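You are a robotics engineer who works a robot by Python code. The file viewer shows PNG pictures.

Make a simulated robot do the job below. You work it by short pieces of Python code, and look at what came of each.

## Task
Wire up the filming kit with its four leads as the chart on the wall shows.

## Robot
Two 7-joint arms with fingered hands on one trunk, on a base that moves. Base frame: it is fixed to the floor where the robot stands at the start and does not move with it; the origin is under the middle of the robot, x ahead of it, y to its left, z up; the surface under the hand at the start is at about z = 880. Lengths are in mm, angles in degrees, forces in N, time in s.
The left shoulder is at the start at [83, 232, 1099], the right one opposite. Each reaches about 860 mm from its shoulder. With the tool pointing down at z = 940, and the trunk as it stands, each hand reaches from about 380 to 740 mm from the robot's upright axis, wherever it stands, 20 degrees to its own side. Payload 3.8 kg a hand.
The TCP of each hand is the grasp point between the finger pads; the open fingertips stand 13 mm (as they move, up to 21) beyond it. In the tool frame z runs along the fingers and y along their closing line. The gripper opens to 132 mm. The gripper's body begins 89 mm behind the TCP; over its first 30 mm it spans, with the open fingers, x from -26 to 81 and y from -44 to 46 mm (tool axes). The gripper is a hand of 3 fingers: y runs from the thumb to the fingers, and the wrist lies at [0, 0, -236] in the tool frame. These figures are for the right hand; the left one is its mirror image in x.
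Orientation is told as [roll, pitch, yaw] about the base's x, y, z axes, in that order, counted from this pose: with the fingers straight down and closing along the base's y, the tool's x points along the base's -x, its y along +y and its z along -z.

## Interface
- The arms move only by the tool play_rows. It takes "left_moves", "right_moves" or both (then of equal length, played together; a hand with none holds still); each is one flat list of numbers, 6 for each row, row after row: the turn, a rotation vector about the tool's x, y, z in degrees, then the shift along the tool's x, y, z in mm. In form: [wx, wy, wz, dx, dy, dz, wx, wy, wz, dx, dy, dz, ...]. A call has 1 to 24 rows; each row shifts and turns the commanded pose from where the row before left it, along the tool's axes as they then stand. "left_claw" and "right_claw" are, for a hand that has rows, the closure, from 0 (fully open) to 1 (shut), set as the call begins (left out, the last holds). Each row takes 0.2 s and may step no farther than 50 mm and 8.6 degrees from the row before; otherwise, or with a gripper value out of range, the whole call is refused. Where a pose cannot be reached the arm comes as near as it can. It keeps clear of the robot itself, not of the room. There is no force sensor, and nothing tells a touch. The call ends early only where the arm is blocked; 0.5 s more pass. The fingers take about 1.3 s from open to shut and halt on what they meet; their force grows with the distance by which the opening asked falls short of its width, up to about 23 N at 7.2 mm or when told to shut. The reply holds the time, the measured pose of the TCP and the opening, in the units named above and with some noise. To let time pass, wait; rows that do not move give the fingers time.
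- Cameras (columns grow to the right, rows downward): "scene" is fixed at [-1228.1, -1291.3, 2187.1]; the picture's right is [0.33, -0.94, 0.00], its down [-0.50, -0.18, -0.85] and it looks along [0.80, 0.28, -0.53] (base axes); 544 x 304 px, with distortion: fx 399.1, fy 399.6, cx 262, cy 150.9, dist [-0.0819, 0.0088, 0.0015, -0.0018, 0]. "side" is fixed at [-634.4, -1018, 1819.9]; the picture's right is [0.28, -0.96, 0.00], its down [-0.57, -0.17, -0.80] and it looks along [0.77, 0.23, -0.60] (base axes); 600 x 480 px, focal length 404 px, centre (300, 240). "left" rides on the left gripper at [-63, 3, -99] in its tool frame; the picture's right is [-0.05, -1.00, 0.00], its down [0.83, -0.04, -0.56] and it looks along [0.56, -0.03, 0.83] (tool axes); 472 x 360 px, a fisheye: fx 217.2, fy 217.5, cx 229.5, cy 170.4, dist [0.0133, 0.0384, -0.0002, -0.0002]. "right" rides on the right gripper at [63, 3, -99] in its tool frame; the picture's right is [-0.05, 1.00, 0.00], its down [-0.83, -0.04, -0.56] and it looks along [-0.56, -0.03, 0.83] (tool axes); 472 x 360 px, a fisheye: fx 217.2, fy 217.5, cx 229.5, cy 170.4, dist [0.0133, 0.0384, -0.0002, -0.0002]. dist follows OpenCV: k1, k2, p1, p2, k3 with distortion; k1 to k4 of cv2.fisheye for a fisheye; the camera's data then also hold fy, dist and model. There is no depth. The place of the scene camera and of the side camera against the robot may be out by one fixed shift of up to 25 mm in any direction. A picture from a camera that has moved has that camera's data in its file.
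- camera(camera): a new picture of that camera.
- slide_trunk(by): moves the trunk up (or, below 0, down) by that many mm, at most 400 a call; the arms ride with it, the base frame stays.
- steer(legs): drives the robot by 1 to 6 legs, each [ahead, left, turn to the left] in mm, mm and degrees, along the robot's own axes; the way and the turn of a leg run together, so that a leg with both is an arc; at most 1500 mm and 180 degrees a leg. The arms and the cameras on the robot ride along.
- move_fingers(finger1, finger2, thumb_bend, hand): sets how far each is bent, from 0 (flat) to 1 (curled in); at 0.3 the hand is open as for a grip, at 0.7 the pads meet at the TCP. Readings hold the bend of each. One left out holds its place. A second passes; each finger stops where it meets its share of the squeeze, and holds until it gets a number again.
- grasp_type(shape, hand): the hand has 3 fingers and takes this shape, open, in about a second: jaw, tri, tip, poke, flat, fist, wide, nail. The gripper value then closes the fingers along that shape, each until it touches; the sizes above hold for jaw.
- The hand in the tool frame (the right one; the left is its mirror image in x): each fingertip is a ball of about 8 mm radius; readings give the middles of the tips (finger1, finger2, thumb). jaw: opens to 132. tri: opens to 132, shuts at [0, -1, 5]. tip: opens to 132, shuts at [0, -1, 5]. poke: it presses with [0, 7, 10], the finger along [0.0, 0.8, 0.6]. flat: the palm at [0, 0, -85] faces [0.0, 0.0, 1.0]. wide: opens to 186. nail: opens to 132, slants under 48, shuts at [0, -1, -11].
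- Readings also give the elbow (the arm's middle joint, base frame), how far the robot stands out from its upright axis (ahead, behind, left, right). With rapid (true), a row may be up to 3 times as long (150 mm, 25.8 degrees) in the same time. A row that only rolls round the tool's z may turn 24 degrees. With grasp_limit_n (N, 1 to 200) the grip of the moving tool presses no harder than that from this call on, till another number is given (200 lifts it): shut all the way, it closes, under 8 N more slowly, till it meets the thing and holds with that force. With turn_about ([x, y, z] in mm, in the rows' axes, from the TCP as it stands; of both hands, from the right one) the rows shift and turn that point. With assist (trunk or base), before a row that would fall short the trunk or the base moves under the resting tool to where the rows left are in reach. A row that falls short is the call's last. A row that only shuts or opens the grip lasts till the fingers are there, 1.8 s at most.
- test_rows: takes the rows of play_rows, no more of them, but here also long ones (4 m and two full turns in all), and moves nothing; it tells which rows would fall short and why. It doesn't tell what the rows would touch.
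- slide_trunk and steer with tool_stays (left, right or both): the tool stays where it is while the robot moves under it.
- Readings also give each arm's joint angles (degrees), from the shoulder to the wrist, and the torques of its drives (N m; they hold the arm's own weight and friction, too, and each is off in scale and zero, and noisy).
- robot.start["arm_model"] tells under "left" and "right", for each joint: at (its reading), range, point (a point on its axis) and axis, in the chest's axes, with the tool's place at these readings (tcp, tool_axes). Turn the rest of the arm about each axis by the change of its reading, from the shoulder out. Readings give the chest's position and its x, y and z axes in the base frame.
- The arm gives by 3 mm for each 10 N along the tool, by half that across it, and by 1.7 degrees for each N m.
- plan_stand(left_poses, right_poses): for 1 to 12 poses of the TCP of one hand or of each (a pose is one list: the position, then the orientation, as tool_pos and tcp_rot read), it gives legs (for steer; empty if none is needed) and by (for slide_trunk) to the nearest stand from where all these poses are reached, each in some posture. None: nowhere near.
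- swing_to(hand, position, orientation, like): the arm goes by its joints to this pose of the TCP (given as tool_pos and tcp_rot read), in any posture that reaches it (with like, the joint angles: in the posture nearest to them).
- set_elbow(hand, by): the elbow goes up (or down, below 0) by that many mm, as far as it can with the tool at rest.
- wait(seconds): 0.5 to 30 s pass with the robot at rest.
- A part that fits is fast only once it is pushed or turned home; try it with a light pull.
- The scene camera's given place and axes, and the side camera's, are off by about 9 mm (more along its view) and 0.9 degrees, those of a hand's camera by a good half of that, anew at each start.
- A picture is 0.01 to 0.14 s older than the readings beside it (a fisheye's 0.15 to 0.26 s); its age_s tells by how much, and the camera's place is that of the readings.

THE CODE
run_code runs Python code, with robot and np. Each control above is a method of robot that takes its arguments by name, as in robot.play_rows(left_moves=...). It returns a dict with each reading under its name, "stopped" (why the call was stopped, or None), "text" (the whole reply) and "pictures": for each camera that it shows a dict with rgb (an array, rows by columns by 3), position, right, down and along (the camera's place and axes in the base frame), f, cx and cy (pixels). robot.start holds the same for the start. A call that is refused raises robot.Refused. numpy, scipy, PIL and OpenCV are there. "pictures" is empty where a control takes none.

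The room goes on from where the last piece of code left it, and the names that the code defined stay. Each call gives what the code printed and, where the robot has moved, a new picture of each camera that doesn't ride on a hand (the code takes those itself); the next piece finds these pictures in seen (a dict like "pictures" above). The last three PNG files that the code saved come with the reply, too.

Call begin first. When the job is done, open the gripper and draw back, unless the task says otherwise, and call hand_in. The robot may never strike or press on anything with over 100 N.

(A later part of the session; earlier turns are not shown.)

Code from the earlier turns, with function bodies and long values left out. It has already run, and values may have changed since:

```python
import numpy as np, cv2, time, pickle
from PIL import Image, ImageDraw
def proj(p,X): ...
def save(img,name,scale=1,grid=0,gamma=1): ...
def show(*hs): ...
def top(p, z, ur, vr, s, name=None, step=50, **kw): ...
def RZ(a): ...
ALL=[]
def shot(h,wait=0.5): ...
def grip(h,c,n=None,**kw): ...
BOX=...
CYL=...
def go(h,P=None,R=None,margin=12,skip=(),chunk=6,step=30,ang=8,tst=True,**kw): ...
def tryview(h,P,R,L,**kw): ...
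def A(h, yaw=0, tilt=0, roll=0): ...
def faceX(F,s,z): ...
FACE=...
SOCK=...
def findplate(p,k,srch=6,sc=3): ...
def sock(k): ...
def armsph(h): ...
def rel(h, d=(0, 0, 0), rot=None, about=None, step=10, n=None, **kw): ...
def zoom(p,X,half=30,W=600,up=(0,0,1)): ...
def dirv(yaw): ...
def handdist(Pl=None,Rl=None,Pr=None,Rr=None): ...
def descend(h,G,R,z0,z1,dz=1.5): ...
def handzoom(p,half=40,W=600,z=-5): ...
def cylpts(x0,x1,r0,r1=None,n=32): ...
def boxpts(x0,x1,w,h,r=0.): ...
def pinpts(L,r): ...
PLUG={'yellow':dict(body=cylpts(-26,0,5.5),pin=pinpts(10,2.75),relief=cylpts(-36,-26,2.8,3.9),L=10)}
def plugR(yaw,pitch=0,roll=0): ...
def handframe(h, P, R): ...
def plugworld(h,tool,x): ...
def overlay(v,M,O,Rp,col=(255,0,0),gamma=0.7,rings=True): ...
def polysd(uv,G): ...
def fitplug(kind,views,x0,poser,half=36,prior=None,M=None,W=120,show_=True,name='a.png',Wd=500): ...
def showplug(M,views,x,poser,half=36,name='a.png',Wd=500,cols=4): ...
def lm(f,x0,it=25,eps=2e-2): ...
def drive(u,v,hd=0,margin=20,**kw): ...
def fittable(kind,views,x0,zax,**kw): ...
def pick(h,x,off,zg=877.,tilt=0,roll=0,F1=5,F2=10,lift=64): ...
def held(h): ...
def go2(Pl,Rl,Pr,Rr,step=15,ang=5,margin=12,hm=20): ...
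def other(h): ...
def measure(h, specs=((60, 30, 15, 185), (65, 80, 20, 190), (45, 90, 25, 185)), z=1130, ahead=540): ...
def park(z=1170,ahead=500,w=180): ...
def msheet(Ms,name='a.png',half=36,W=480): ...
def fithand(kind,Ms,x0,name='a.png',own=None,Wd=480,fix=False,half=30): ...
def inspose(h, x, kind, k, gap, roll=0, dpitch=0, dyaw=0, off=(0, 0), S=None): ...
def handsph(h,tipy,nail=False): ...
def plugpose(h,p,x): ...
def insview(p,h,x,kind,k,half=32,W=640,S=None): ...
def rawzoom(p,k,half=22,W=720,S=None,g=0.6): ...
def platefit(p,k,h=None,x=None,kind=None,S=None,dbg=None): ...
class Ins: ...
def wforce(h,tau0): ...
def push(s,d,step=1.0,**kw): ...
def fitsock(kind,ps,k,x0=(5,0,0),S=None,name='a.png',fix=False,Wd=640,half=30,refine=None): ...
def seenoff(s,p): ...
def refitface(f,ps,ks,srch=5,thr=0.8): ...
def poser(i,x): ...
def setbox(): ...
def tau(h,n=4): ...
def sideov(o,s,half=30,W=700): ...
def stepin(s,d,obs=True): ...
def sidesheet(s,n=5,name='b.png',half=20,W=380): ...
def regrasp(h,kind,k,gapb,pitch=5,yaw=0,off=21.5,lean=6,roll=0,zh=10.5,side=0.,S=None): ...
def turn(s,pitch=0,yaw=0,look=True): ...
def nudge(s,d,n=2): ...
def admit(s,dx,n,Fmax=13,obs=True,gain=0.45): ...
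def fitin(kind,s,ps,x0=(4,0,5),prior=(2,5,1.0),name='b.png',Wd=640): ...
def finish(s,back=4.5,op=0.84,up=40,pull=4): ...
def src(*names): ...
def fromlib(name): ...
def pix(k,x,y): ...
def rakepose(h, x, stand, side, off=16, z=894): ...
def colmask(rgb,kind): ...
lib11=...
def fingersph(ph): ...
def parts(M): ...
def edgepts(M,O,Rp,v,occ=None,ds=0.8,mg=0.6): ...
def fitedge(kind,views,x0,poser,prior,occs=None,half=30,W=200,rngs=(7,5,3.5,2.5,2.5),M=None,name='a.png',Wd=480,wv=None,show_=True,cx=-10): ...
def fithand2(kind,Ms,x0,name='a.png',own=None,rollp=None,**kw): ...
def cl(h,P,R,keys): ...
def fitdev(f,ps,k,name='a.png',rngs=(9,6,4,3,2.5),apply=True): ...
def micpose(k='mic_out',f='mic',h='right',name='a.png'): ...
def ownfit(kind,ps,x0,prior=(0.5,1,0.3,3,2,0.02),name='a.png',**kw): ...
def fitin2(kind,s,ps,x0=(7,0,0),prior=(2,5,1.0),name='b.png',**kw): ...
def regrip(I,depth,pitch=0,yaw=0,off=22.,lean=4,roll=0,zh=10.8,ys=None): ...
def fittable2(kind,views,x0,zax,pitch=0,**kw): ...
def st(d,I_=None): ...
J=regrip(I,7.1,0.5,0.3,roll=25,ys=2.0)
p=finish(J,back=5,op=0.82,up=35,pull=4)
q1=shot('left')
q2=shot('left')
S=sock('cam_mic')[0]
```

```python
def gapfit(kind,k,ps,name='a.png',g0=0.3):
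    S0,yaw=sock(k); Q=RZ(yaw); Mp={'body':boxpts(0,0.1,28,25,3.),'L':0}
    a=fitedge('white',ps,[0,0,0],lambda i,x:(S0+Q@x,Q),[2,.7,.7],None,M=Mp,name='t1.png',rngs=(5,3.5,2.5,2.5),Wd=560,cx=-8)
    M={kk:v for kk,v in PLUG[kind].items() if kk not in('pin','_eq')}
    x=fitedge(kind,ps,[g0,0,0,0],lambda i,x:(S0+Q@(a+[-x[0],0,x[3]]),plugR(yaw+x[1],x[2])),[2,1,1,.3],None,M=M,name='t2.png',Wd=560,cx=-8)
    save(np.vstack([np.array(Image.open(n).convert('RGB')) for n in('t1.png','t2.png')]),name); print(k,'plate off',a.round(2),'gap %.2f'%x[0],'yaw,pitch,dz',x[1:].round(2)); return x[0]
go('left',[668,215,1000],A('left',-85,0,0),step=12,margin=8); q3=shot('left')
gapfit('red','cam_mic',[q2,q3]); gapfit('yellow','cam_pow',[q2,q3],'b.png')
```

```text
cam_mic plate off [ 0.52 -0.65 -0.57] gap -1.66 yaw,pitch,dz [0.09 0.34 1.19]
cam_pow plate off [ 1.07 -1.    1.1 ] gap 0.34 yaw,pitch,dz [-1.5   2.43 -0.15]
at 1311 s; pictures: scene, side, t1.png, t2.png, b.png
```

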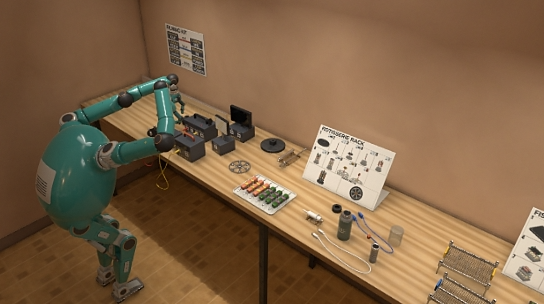

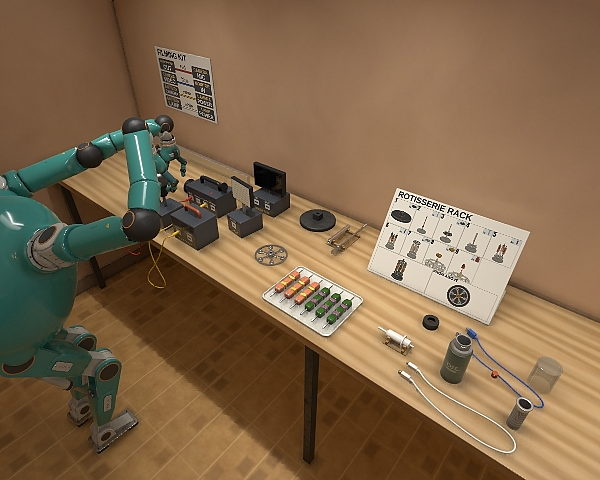

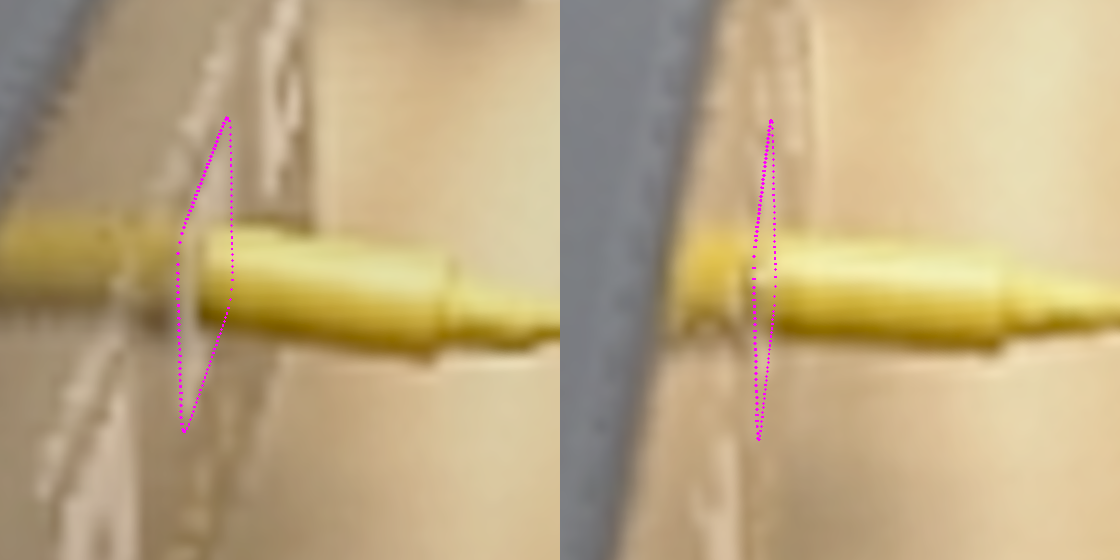

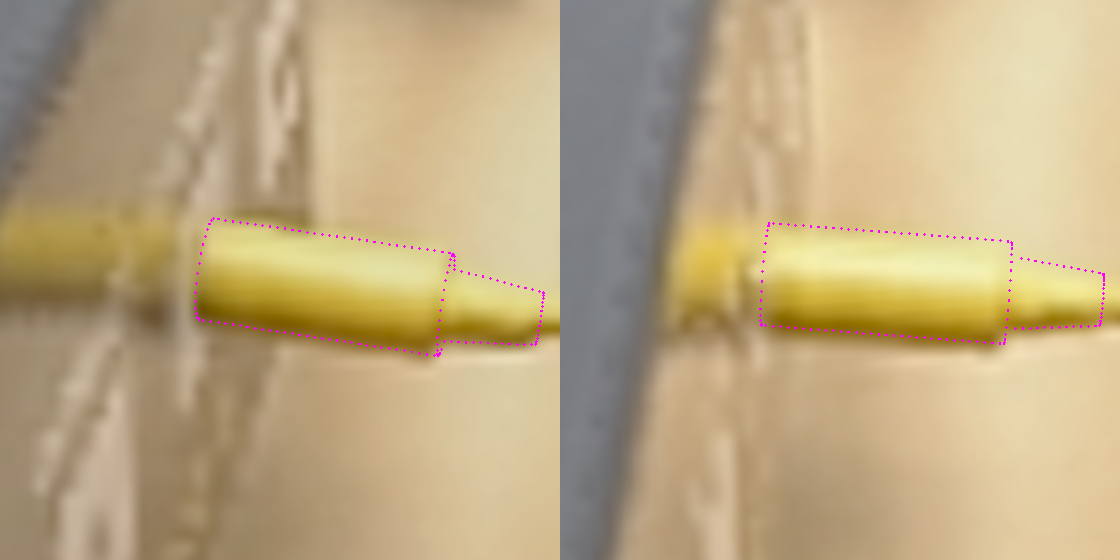

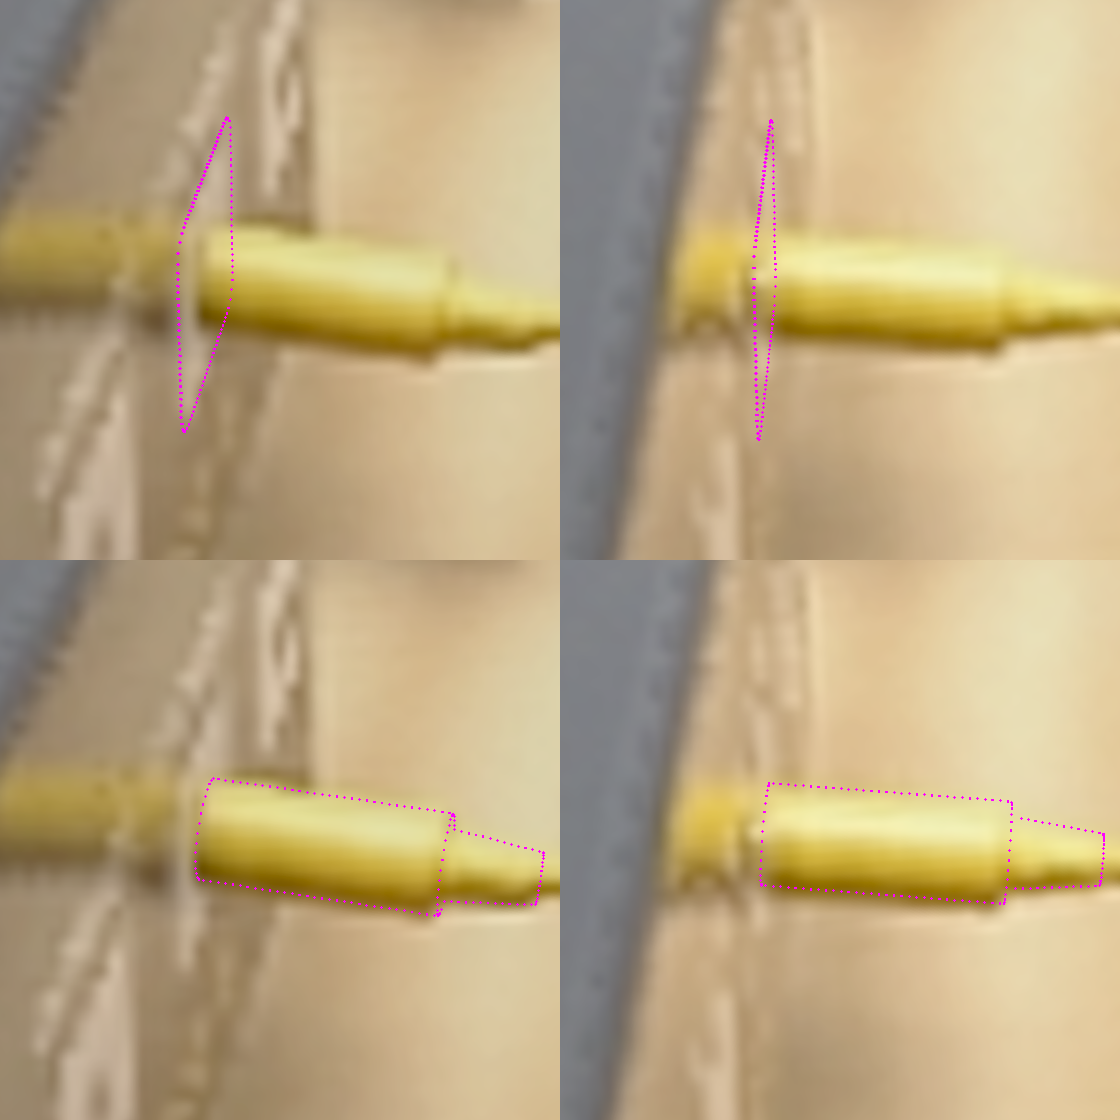

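```python
import os
gapfit('red','cam_mic',[q2,q3],'a.png'); os.remove('t1.png'); os.remove('t2.png')
```

```text
cam_mic plate off [ 0.52 -0.65 -0.57] gap -1.66 yaw,pitch,dz [0.09 0.34 1.19]
at 1311 s; pictures: a.png
```

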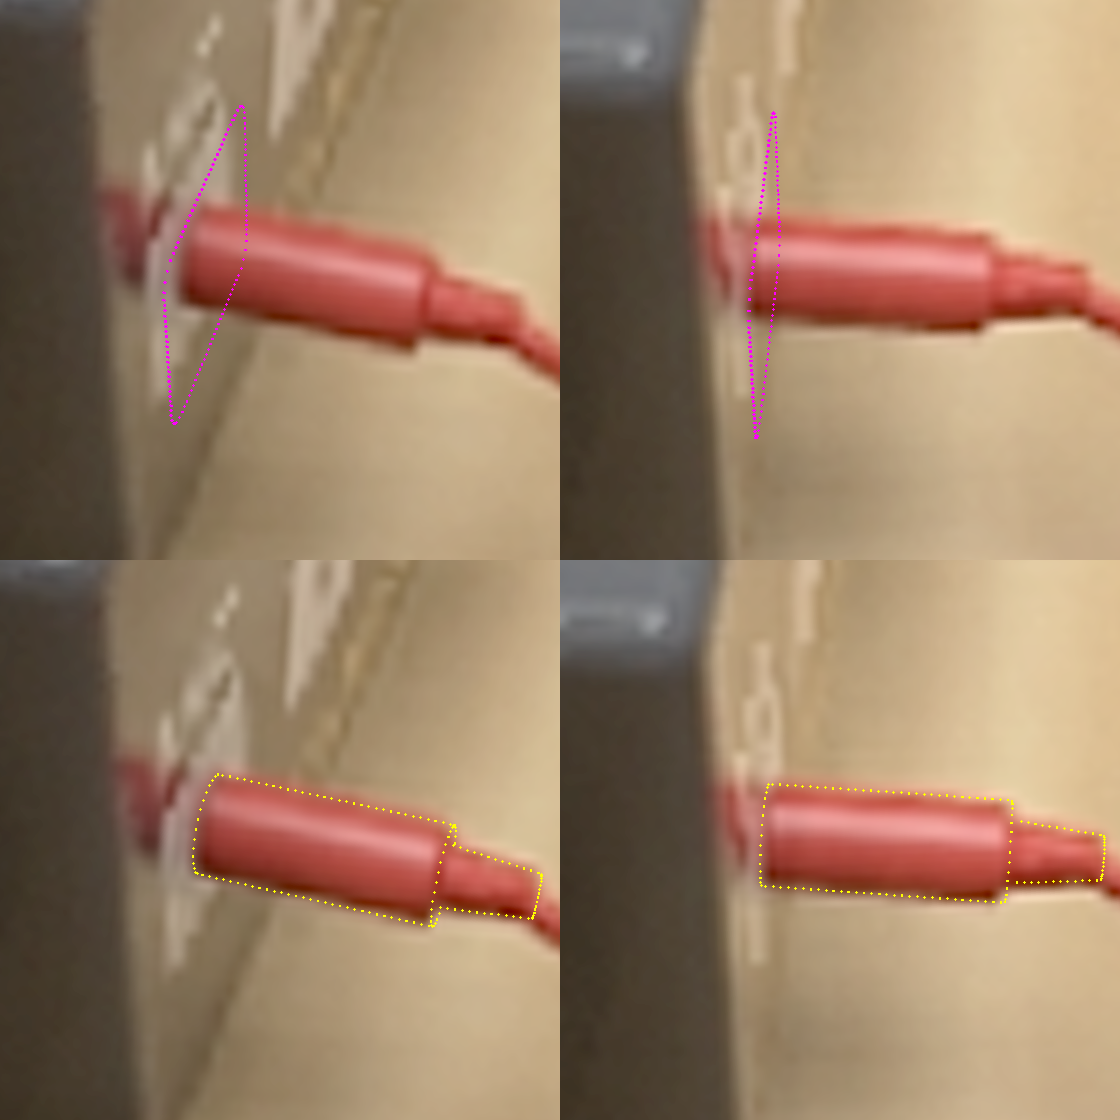

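```python
FACE['cam']['u']+=1.0; FACE['cam']['yaw']-=0.5; setbox()
go('left',[600,280,1120],A('left',-50,10),step=20); print(park(1220,470,200))
drive(-30,-1050,0); grip('right',0.2); grip('left',0.2); show()
a=shot('right'); b=shot('left',0)
save(np.hstack([b['rgb'][::-1,::-1],a['rgb'][::-1,::-1]]),'a.png',1.8,gamma=0.7)
```

```text
261.1
left pos [ 452.4 -818.9 1219.9] rpy [ -0.   20.  161.9] open 105.4 q [145, 76, -65, 94, 112, -108, -51] elb [ 247. -590. 1262.]
right pos [  462.2 -1217.1  1220.5] rpy [  0.1 -19.7  21.3] open 105.1 q [146, 76, -67, 94, 113, -108, -52] elb [  267. -1456.  1269.]
base [  -16. -1032.] 1.3 trunk [-380.0, 101.0] t 1330.1
at 1331 s; pictures: scene, side, a.png
```

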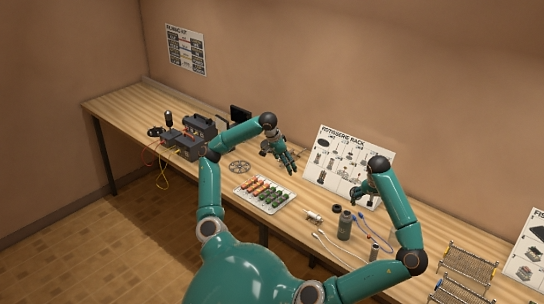

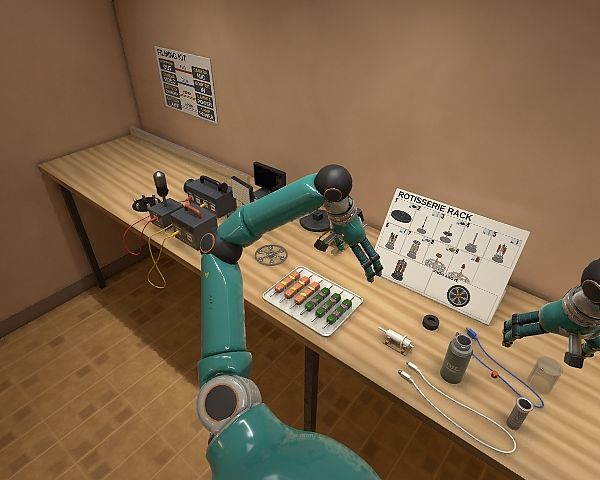

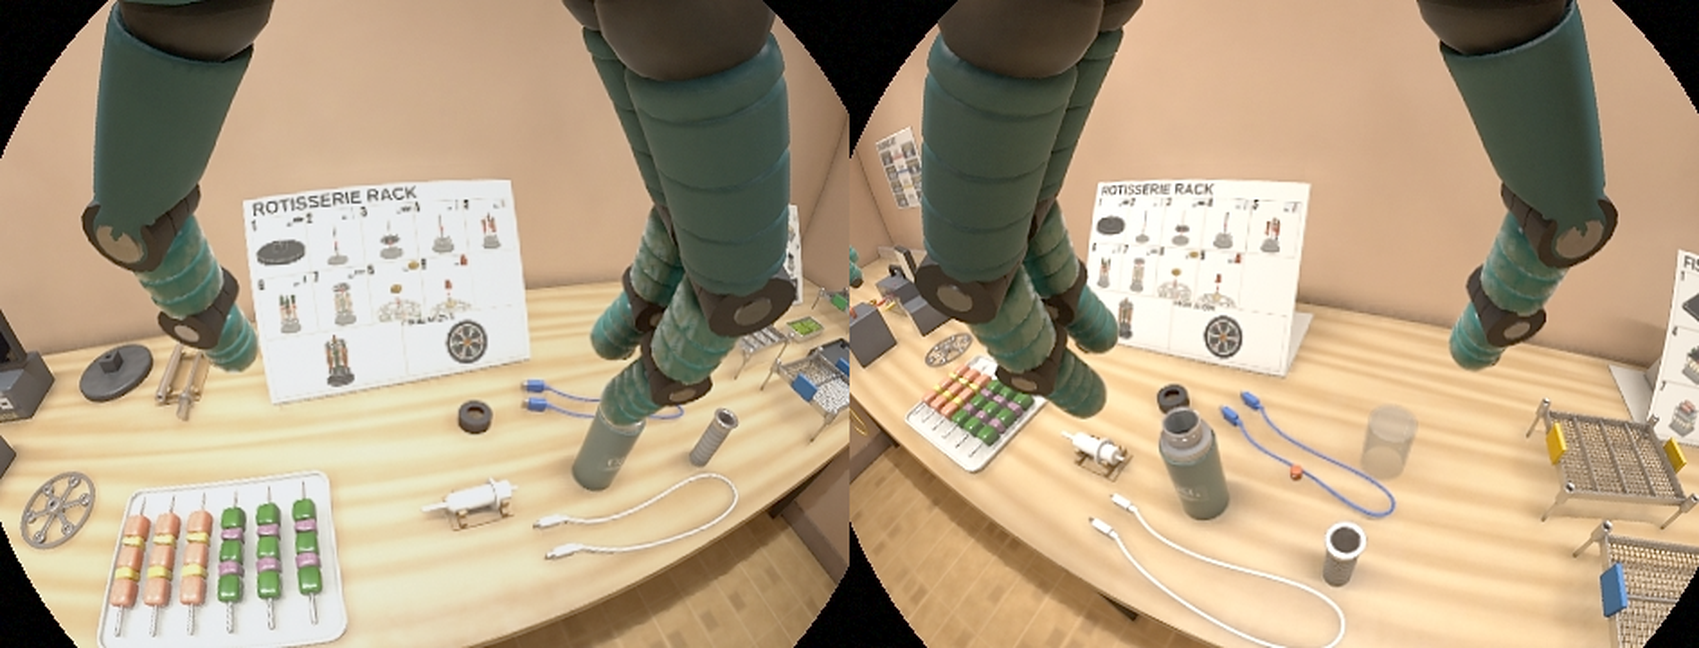

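```python
drive(130,-1030,0)
MV=[a,b]
tryview('right',[660,-1200,1140],A('right',0,-20),MV)
tryview('left',[650,-930,1100],A('left',-20,-15),MV)
tryview('left',[560,-930,1020],A('left',-45,-10),MV)
save(np.hstack([p['rgb'][::-1,::-1] for p in MV[2:]]),'a.png',1.3,gamma=0.7)
top(MV[2],883,(420,860),(-1480,-860),2,'b.png',gamma=0.7); top(MV[3],883,(420,860),(-1300,-740),2,'c.png',gamma=0.7)
```

```text
452 (79.6, 'bottle', [12, 61, 5]) [  635. -1199.  1249.] [157, 43, -133, 46, 153, -115, -67] [  465. -1292.  1303.]
453 (82.2, 'bottle', [-12, 61, 4]) [ 617. -924. 1203.] [144, 43, -92, 60, 126, -114, -60] [ 492. -755. 1255.]
454 (57.9, 'bottle', [12, 65, -15]) [ 528. -905. 1121.] [139, 56, -86, 101, 122, -98, -61] [ 479. -682. 1244.]
at 1339 s; pictures: scene, side, a.png, b.png, c.png
```

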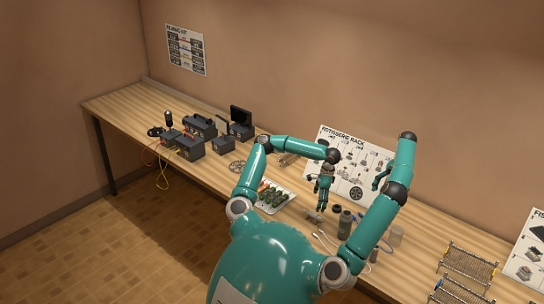

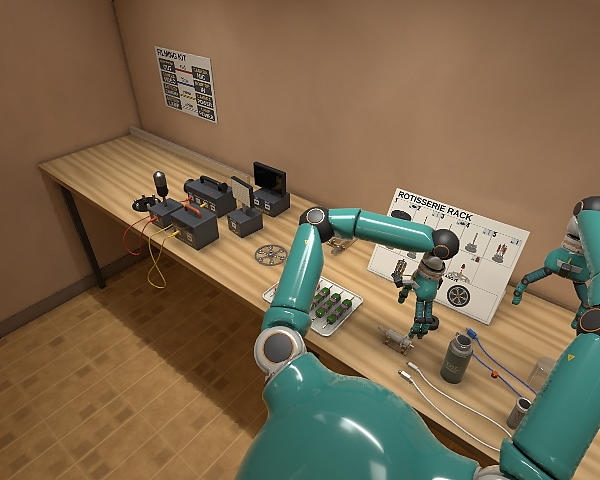

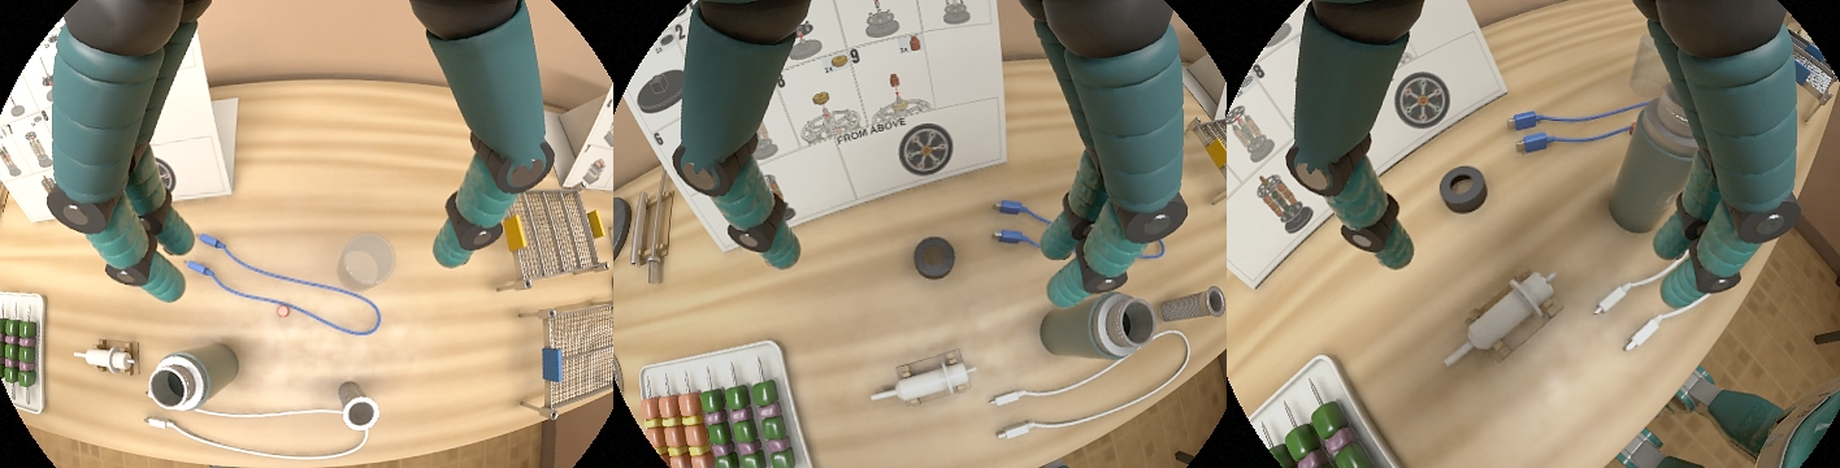

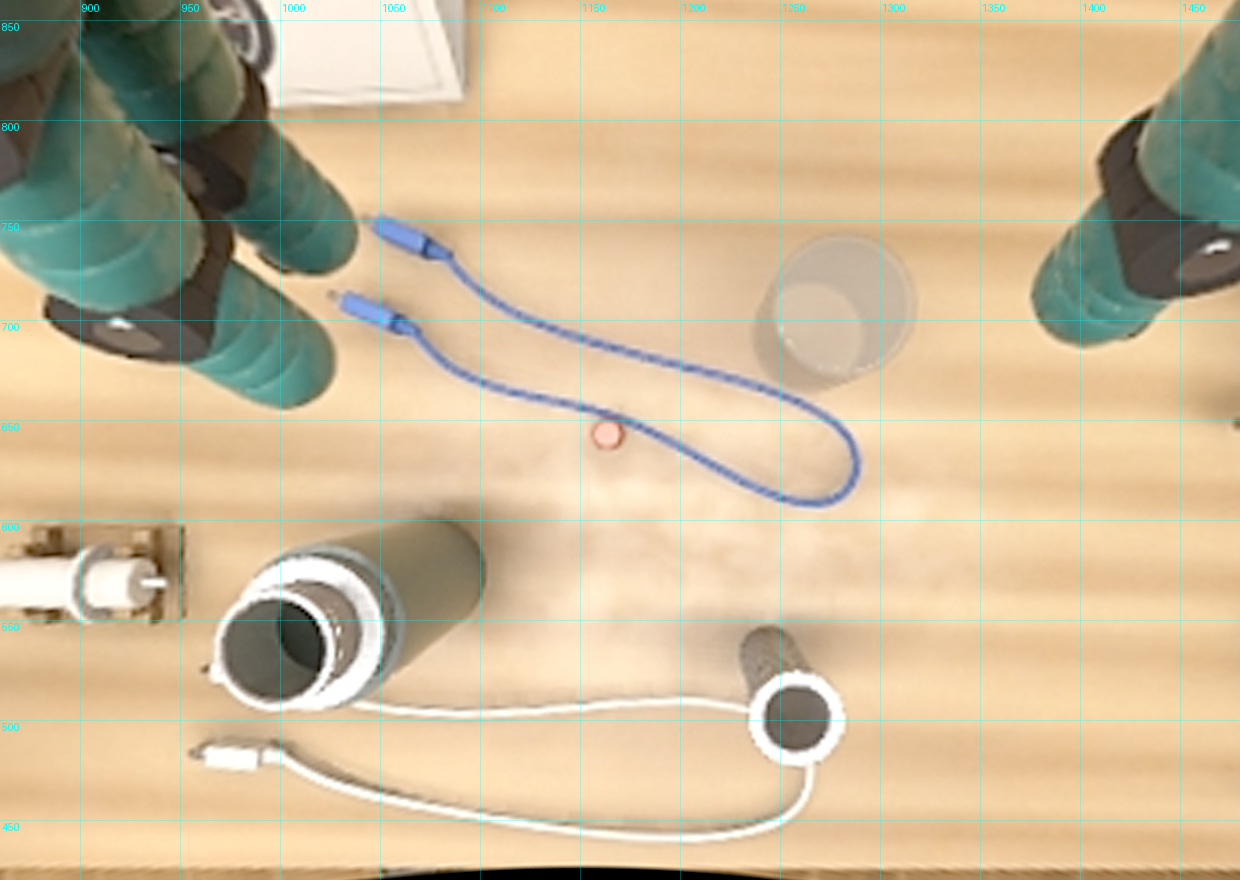

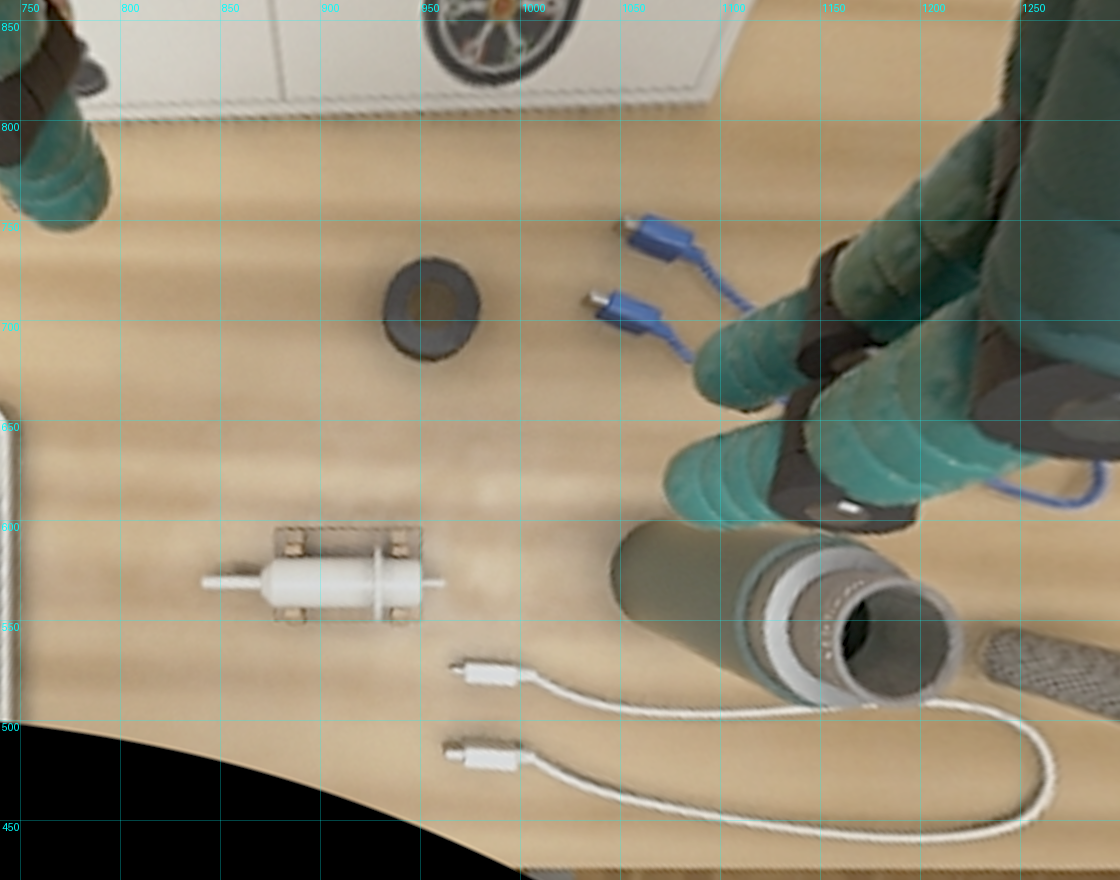

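```python
CYL['bottle']=(572,-1075,30,880,1022); CYL['shaker']=(534,-1243,19,880,978); CYL['glass']=(693,-1265,30,880,960); CYL['ring']=(704,-954,24,880,903); CYL['cap']=(643,-1163,9,880,903)
BOX['valve']=(548,598,-953,-875,880,920,0); BOX['valve2']=(567,580,-963,-838,880,908,0)
for k in('sign','sign2','sign3'): b_=list(BOX[k]); b_[2]=-1095; BOX[k]=tuple(b_)
BOX['rack1']=(440,660,-1750,-1470,880,1000,0); BOX['rack2']=(640,900,-1750,-1410,880,1000,0)
go('right',[560,-1300,1180],A('right',10,5),step=25)
BV=[]
tryview('left',[715,-1030,960],A('left',-70,0),BV,margin=10,step=20)
tryview('left',[735,-1045,930],A('left',-95,5),BV,margin=10,step=20)
tryview('left',[735,-1040,935],A('left',-25,0),BV,margin=8,step=20)
save(np.hstack([p['rgb'][::-1,::-1] for p in BV]),'a.png',1.3,gamma=0.7)
save(np.vstack([np.hstack([zoom(p,X,32,500)['rgb'] for p in BV]) for X in([706,-1047,888],[744,-1062,888])]),'b.png',gamma=0.7)
```

```text
move off by [2.7 0.  3.2] 0.3
move off by [-1.3 -3.5 -1.3] 0.4
455 (12.4, 'bottle', [12, 65, -15]) [ 689. -979. 1052.] [131, 32, -87, 62, 109, -91, -104] [ 527. -798. 1182.]
skip path too near: (-12.0, 'sign', [0, -65, -15])
456 (16.6, 'sign', [0, -63, -4]) [  681. -1019.  1029.] [130, 28, -91, 53, 111, -88, -64] [ 524. -823. 1171.]
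at 1347 s; pictures: scene, side, a.png, b.png
```

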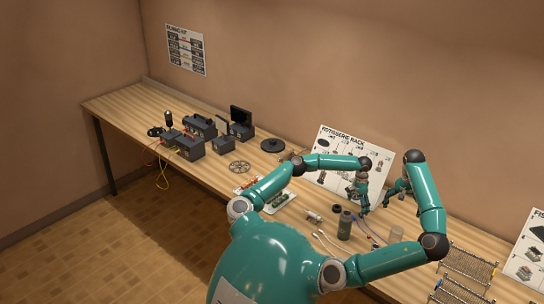

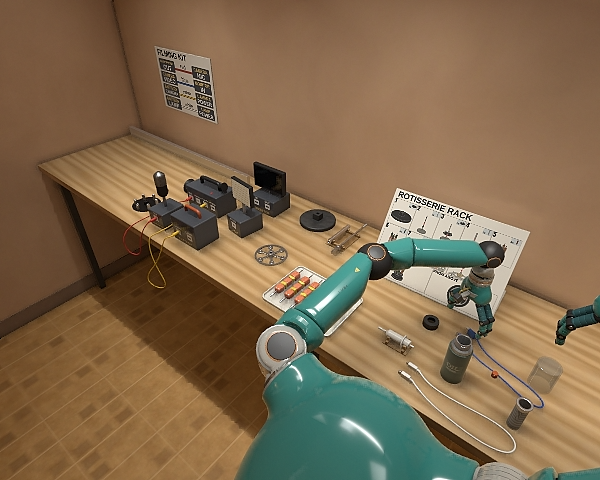

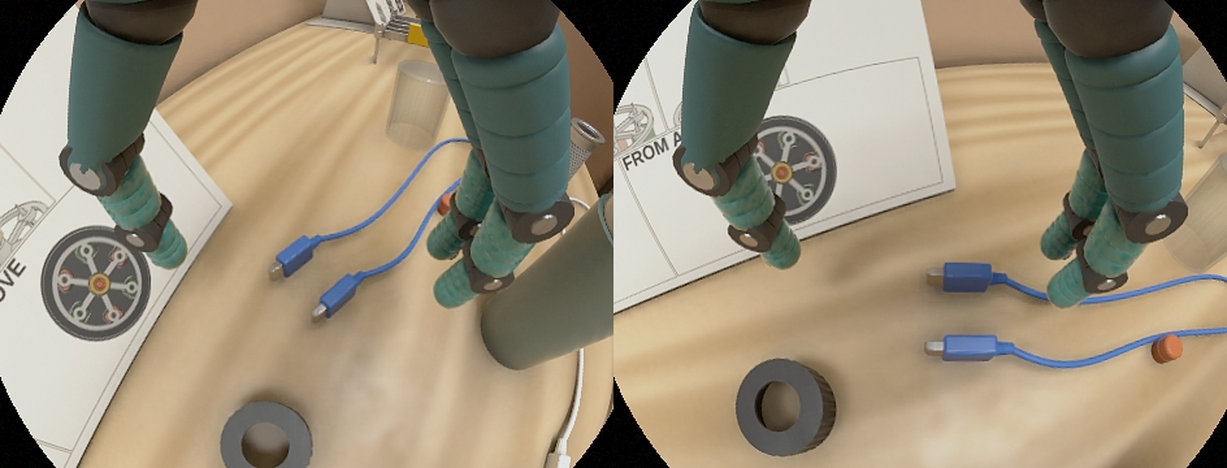

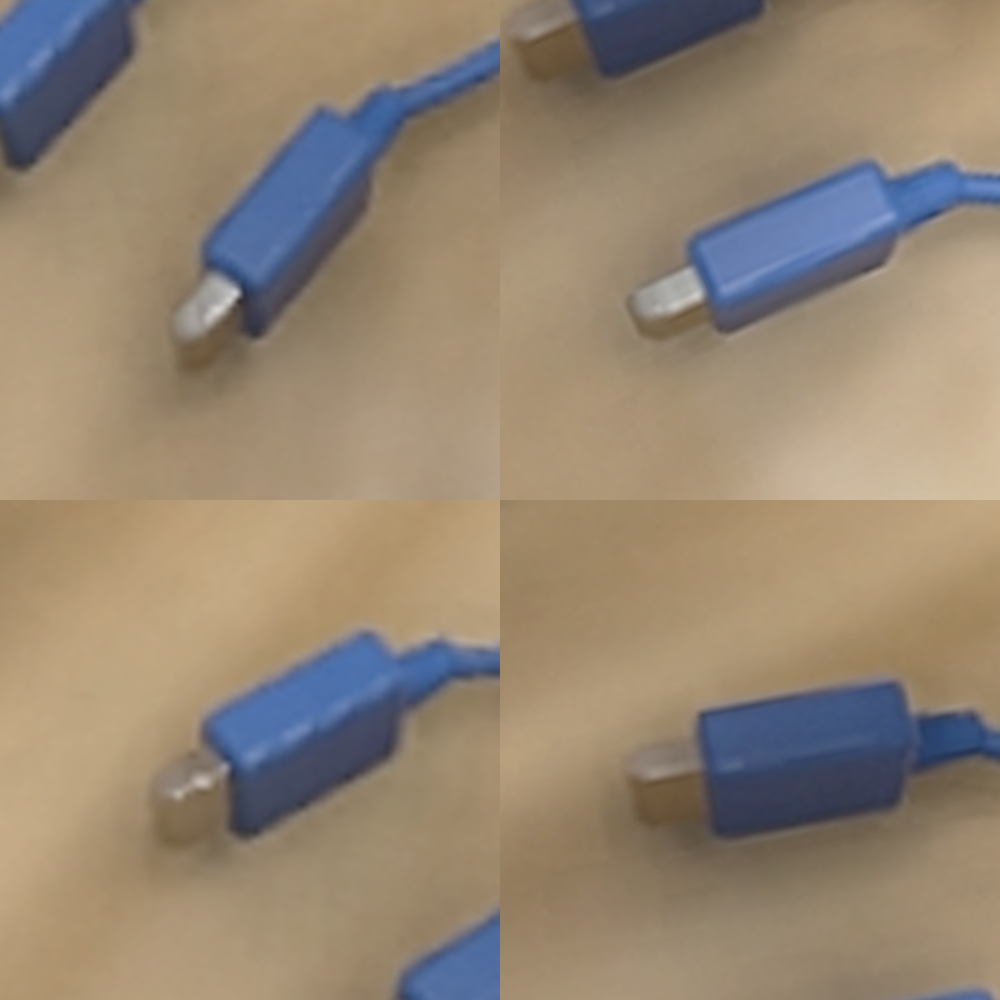

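```python
def bestviews(k,n=3,idmax=10**9,idmin=0):
    S,yaw=sock(k); out=[]
    for p in ALL:
        if not(idmin<=p.get('id',0)<=idmax): continue
        d=S-p['position']; D=np.linalg.norm(d); c=(d/D)@dirv(yaw)
        if c<0.55 or D>330: continue
        try: r=findplate(p,k,6)
        except Exception: r=None
        if r and r[2]>0.88: out.append((D/c,p['id'],r,p))
    out.sort(key=lambda a:a[0]); return out[:n]
rows=[]
for k in('cam_vid','mon_in','bat_lamp','lamp_pow'):
    ims=[]
    for sc,i,r,p in bestviews(k,4,idmax=230):
        F=FACE[SOCK[k][0]]; X=faceX(F,r[0],r[1]); Q=RZ(F['yaw']); g=np.arange(-16,16,0.08); yy,zz=np.meshgrid(g,g[60:-60])
        W_=X+yy[...,None]*(Q@[0,-1,0])+zz[...,None]*np.array([0,0,-1.]); uv=proj(p,W_.reshape(-1,3)).reshape(*yy.shape,2).astype(np.float32)
        ims.append(cv2.remap(np.asarray(p['rgb']),uv[...,0],uv[...,1],cv2.INTER_CUBIC)); print(k,i,round(sc))
    while len(ims)<4: ims.append(np.zeros((280,400,3),np.uint8))
    rows.append(np.hstack(ims))
save(np.vstack(rows),'a.png',gamma=0.6)
```

```text
cam_vid 29 417
bat_lamp 15 184
bat_lamp 24 188
bat_lamp 16 240
bat_lamp 151 281
lamp_pow 157 264
at 1347 s; pictures: a.png
```

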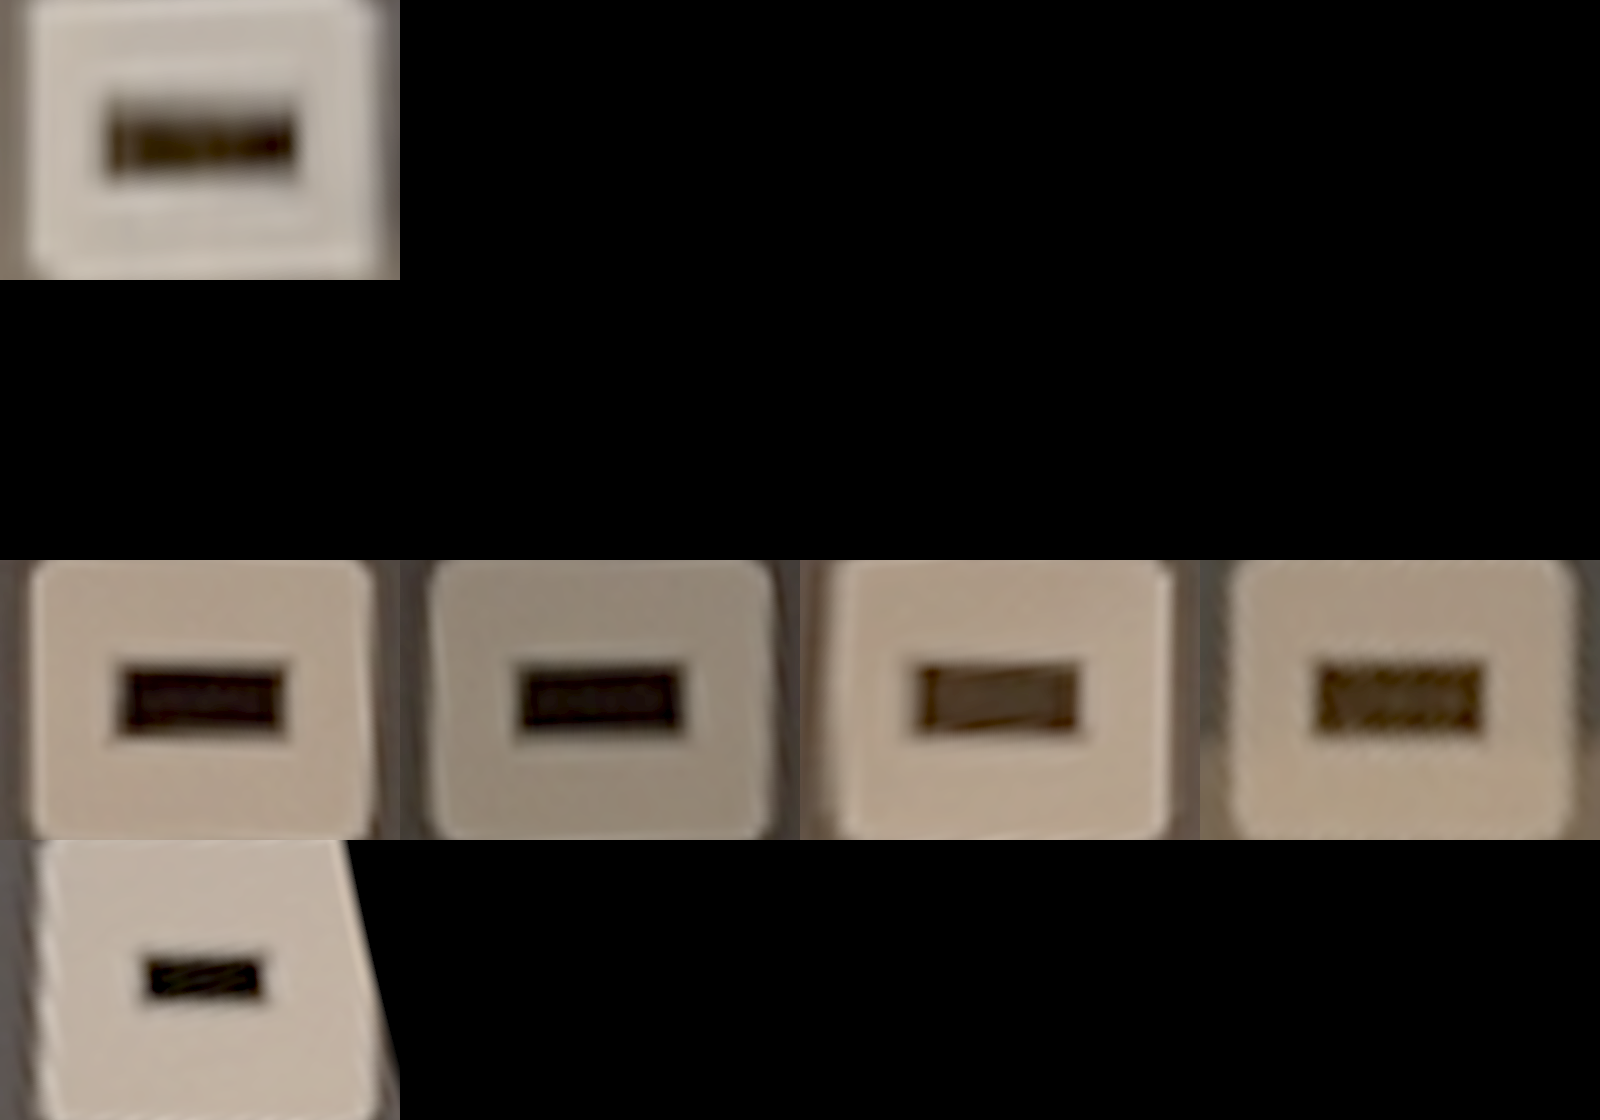

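```python
def mkplug(w,t,L,pw,pt,bl=26,rr=(2.6,3.6),r=1.5,pr=1.2):
    return dict(body=boxpts(-bl,0,w,t,r),pin=np.vstack([boxpts(0,L-0.8,pw,pt,pr),boxpts(L,L,pw-1.4,pt-1.4,0.5)]),relief=cylpts(-bl-10,-bl,rr[0],rr[1]),L=L,_w=w,_t=t)
def fitstand(kind,views,x0,roll=90,z=None,pz=1.,proll=3,**kw):
    M=PLUG[kind]; z=z or 880+(M['_w'] if abs(roll)>45 else M['_t'])/2
    x=fitedge(kind,views,[x0[0],x0[1],z,x0[2],0,roll],lambda i,x:(x[:3],plugR(*x[3:6])),[5,5,pz,15,2,proll],[fingersph(q) for q in views],**kw); print(kind,x.round(2)); return x
PLUG['blue']=mkplug(21,11,10,14,4.5)
xa=fitstand('blue',BV,[710,-1035,65],name='a.png',rngs=(12,9,7,5,3.5,2.5,2.5),Wd=600); xb=fitstand('blue',BV,[748,-1051,65],name='b.png',rngs=(12,9,7,5,3.5,2.5,2.5),Wd=600)
```

```text
blue [  707.03 -1038.82   888.76    65.68    -1.95    84.79]
blue [  745.02 -1054.51   887.86    66.95     2.29    82.83]
at 1347 s; pictures: a.png, b.png
```

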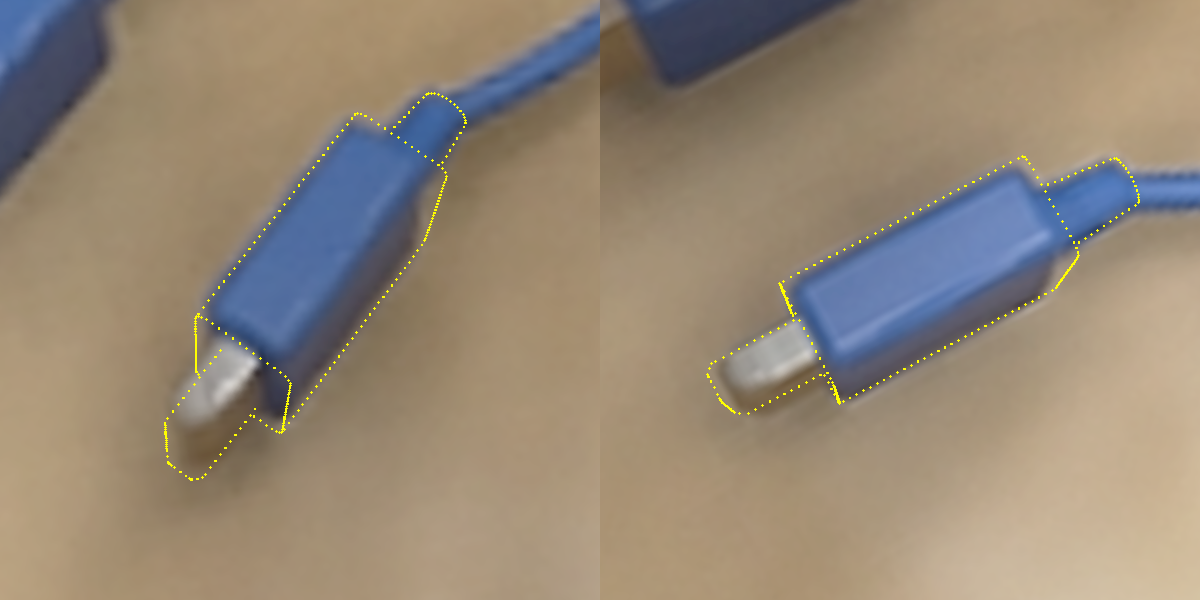

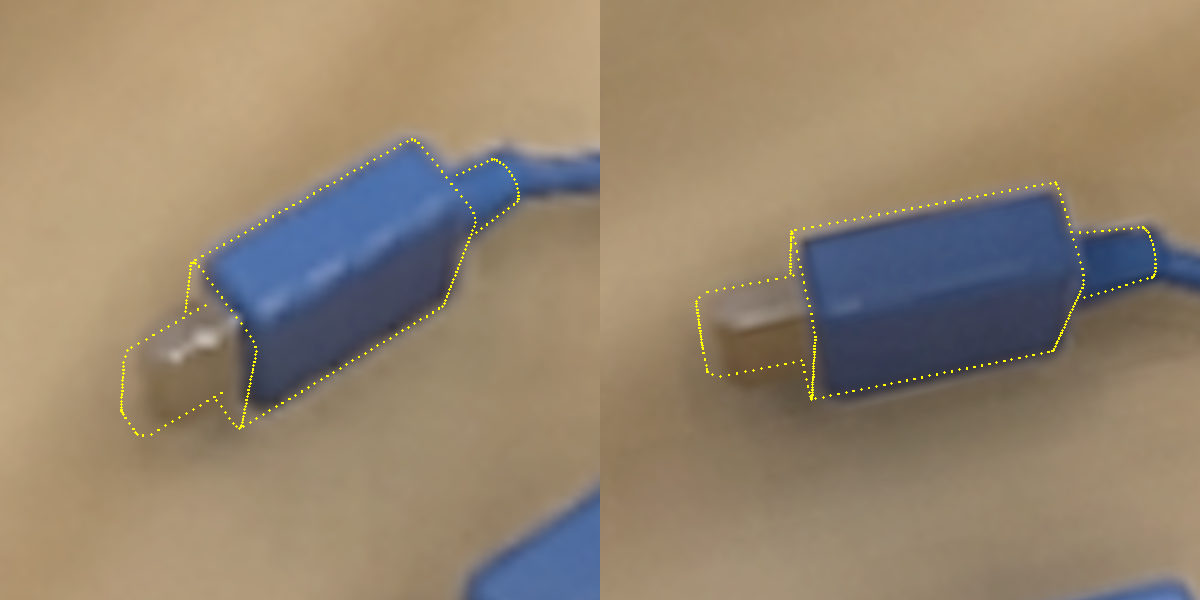

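```python
lib11=lib11.replace("if k=='body':","if k=='body' and not M.get('_norim'):").replace("def fitedge(kind,views,x0,poser,prior,occs=None,","def fitedge(kind,views,x0,poser,prior,occs=None,Mf=None,")
lib11=lib11.replace("        obs=[]\n","        obs=[]\n        if Mf: M=Mf(x); xm=x.copy()\n").replace("obs.append((v,E[k,:3],E[k,3:5]","obs.append((v,E[k][:,[0,1,2,6]],E[k,3:5]").replace("O,Rp=poser(i,y); e=((proj(v,O+X@Rp.T)-q)*n).sum(1)","O,Rp=poser(i,y); X=deform(X,xm,y) if Mf else X[:,:3]; e=((proj(v,O+X@Rp.T)-q)*n).sum(1)").replace("    if show_:\n","    if Mf: M=Mf(x)\n    if show_:\n")
exec(lib11)
def rbox(x0,x1,w,t,r,back=True):
    out=[]
    for a in np.radians([0,30,60,90]):
        d=r*(1-np.sin(a)); q=boxpts(0,0,w-2*d,t-2*d,max(r-d,0.01))[:20]
        out.append(q+[x1-r*(1-np.cos(a)),0,0])
        if back: out.append(q+[x0+r*(1-np.cos(a)),0,0])
    if not back: out.append(boxpts(x0,x0,w,t,r)[:20])
    return np.unique(np.vstack(out).round(4),axis=0)
def mkplug(bl,w,t,L,pw,pt,rr=(2.6,3.6),r=1.7,pr=1.3):
    return dict(body=rbox(-bl,0,w,t,r),pin=rbox(0,L,pw,pt,pr,False),relief=cylpts(-bl-10,-bl,rr[0],rr[1]),L=L,_w=w,_t=t,_norim=True,_d=(bl,w,t,L,pw,pt))
def deform(X,a,b):
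    a=a[-6:]; b=b[-6:]; Y=X[:,:3].copy(); k=X[:,3]
    Y[k==0]*=b[:3]/a[:3]; Y[k==1]*=b[3:]/a[3:]; Y[k==2,0]-=b[0]-a[0]; return Y
def fitdims(kind,views,xs,d0,stand=True,**kw):
    n=len(views); m=len(xs); V=views*m
    x0=np.r_[np.concatenate([[x[0],x[1],x[2]] for x in xs]),np.zeros(2*n),d0]
    def poser(i,x):
        j=i//n; p=V[i]; o=x[3*m+2*(i%n):]; return np.array([x[3*j],x[3*j+1],880+x[-5 if stand else -4]/2])+p['right']*o[0]+p['down']*o[1],plugR(x[3*j+2],0,90 if stand else 0)
    x=fitedge(kind,V,x0,poser,[5,5,10]*m+[0.25]*(2*n)+[2,3,2,2,1,0.6],[fingersph(q) for q in V],Mf=lambda x:mkplug(*x[-6:]),M=mkplug(*d0),**kw); print(x.round(2)); return x
x=fitdims('blue',BV,[[707,-1040,66],[745,-1056,66]],[26,20,10.5,9,14,4.5],rngs=(9,7,5,3.5,2.5,2.5))
```

```text
[  706.79 -1038.72    66.41   743.58 -1054.49    66.47     0.03     0.44    -0.04    -0.23    25.53    19.38     9.68     9.28    14.06     4.35]
at 1347 s; pictures: a.png
```

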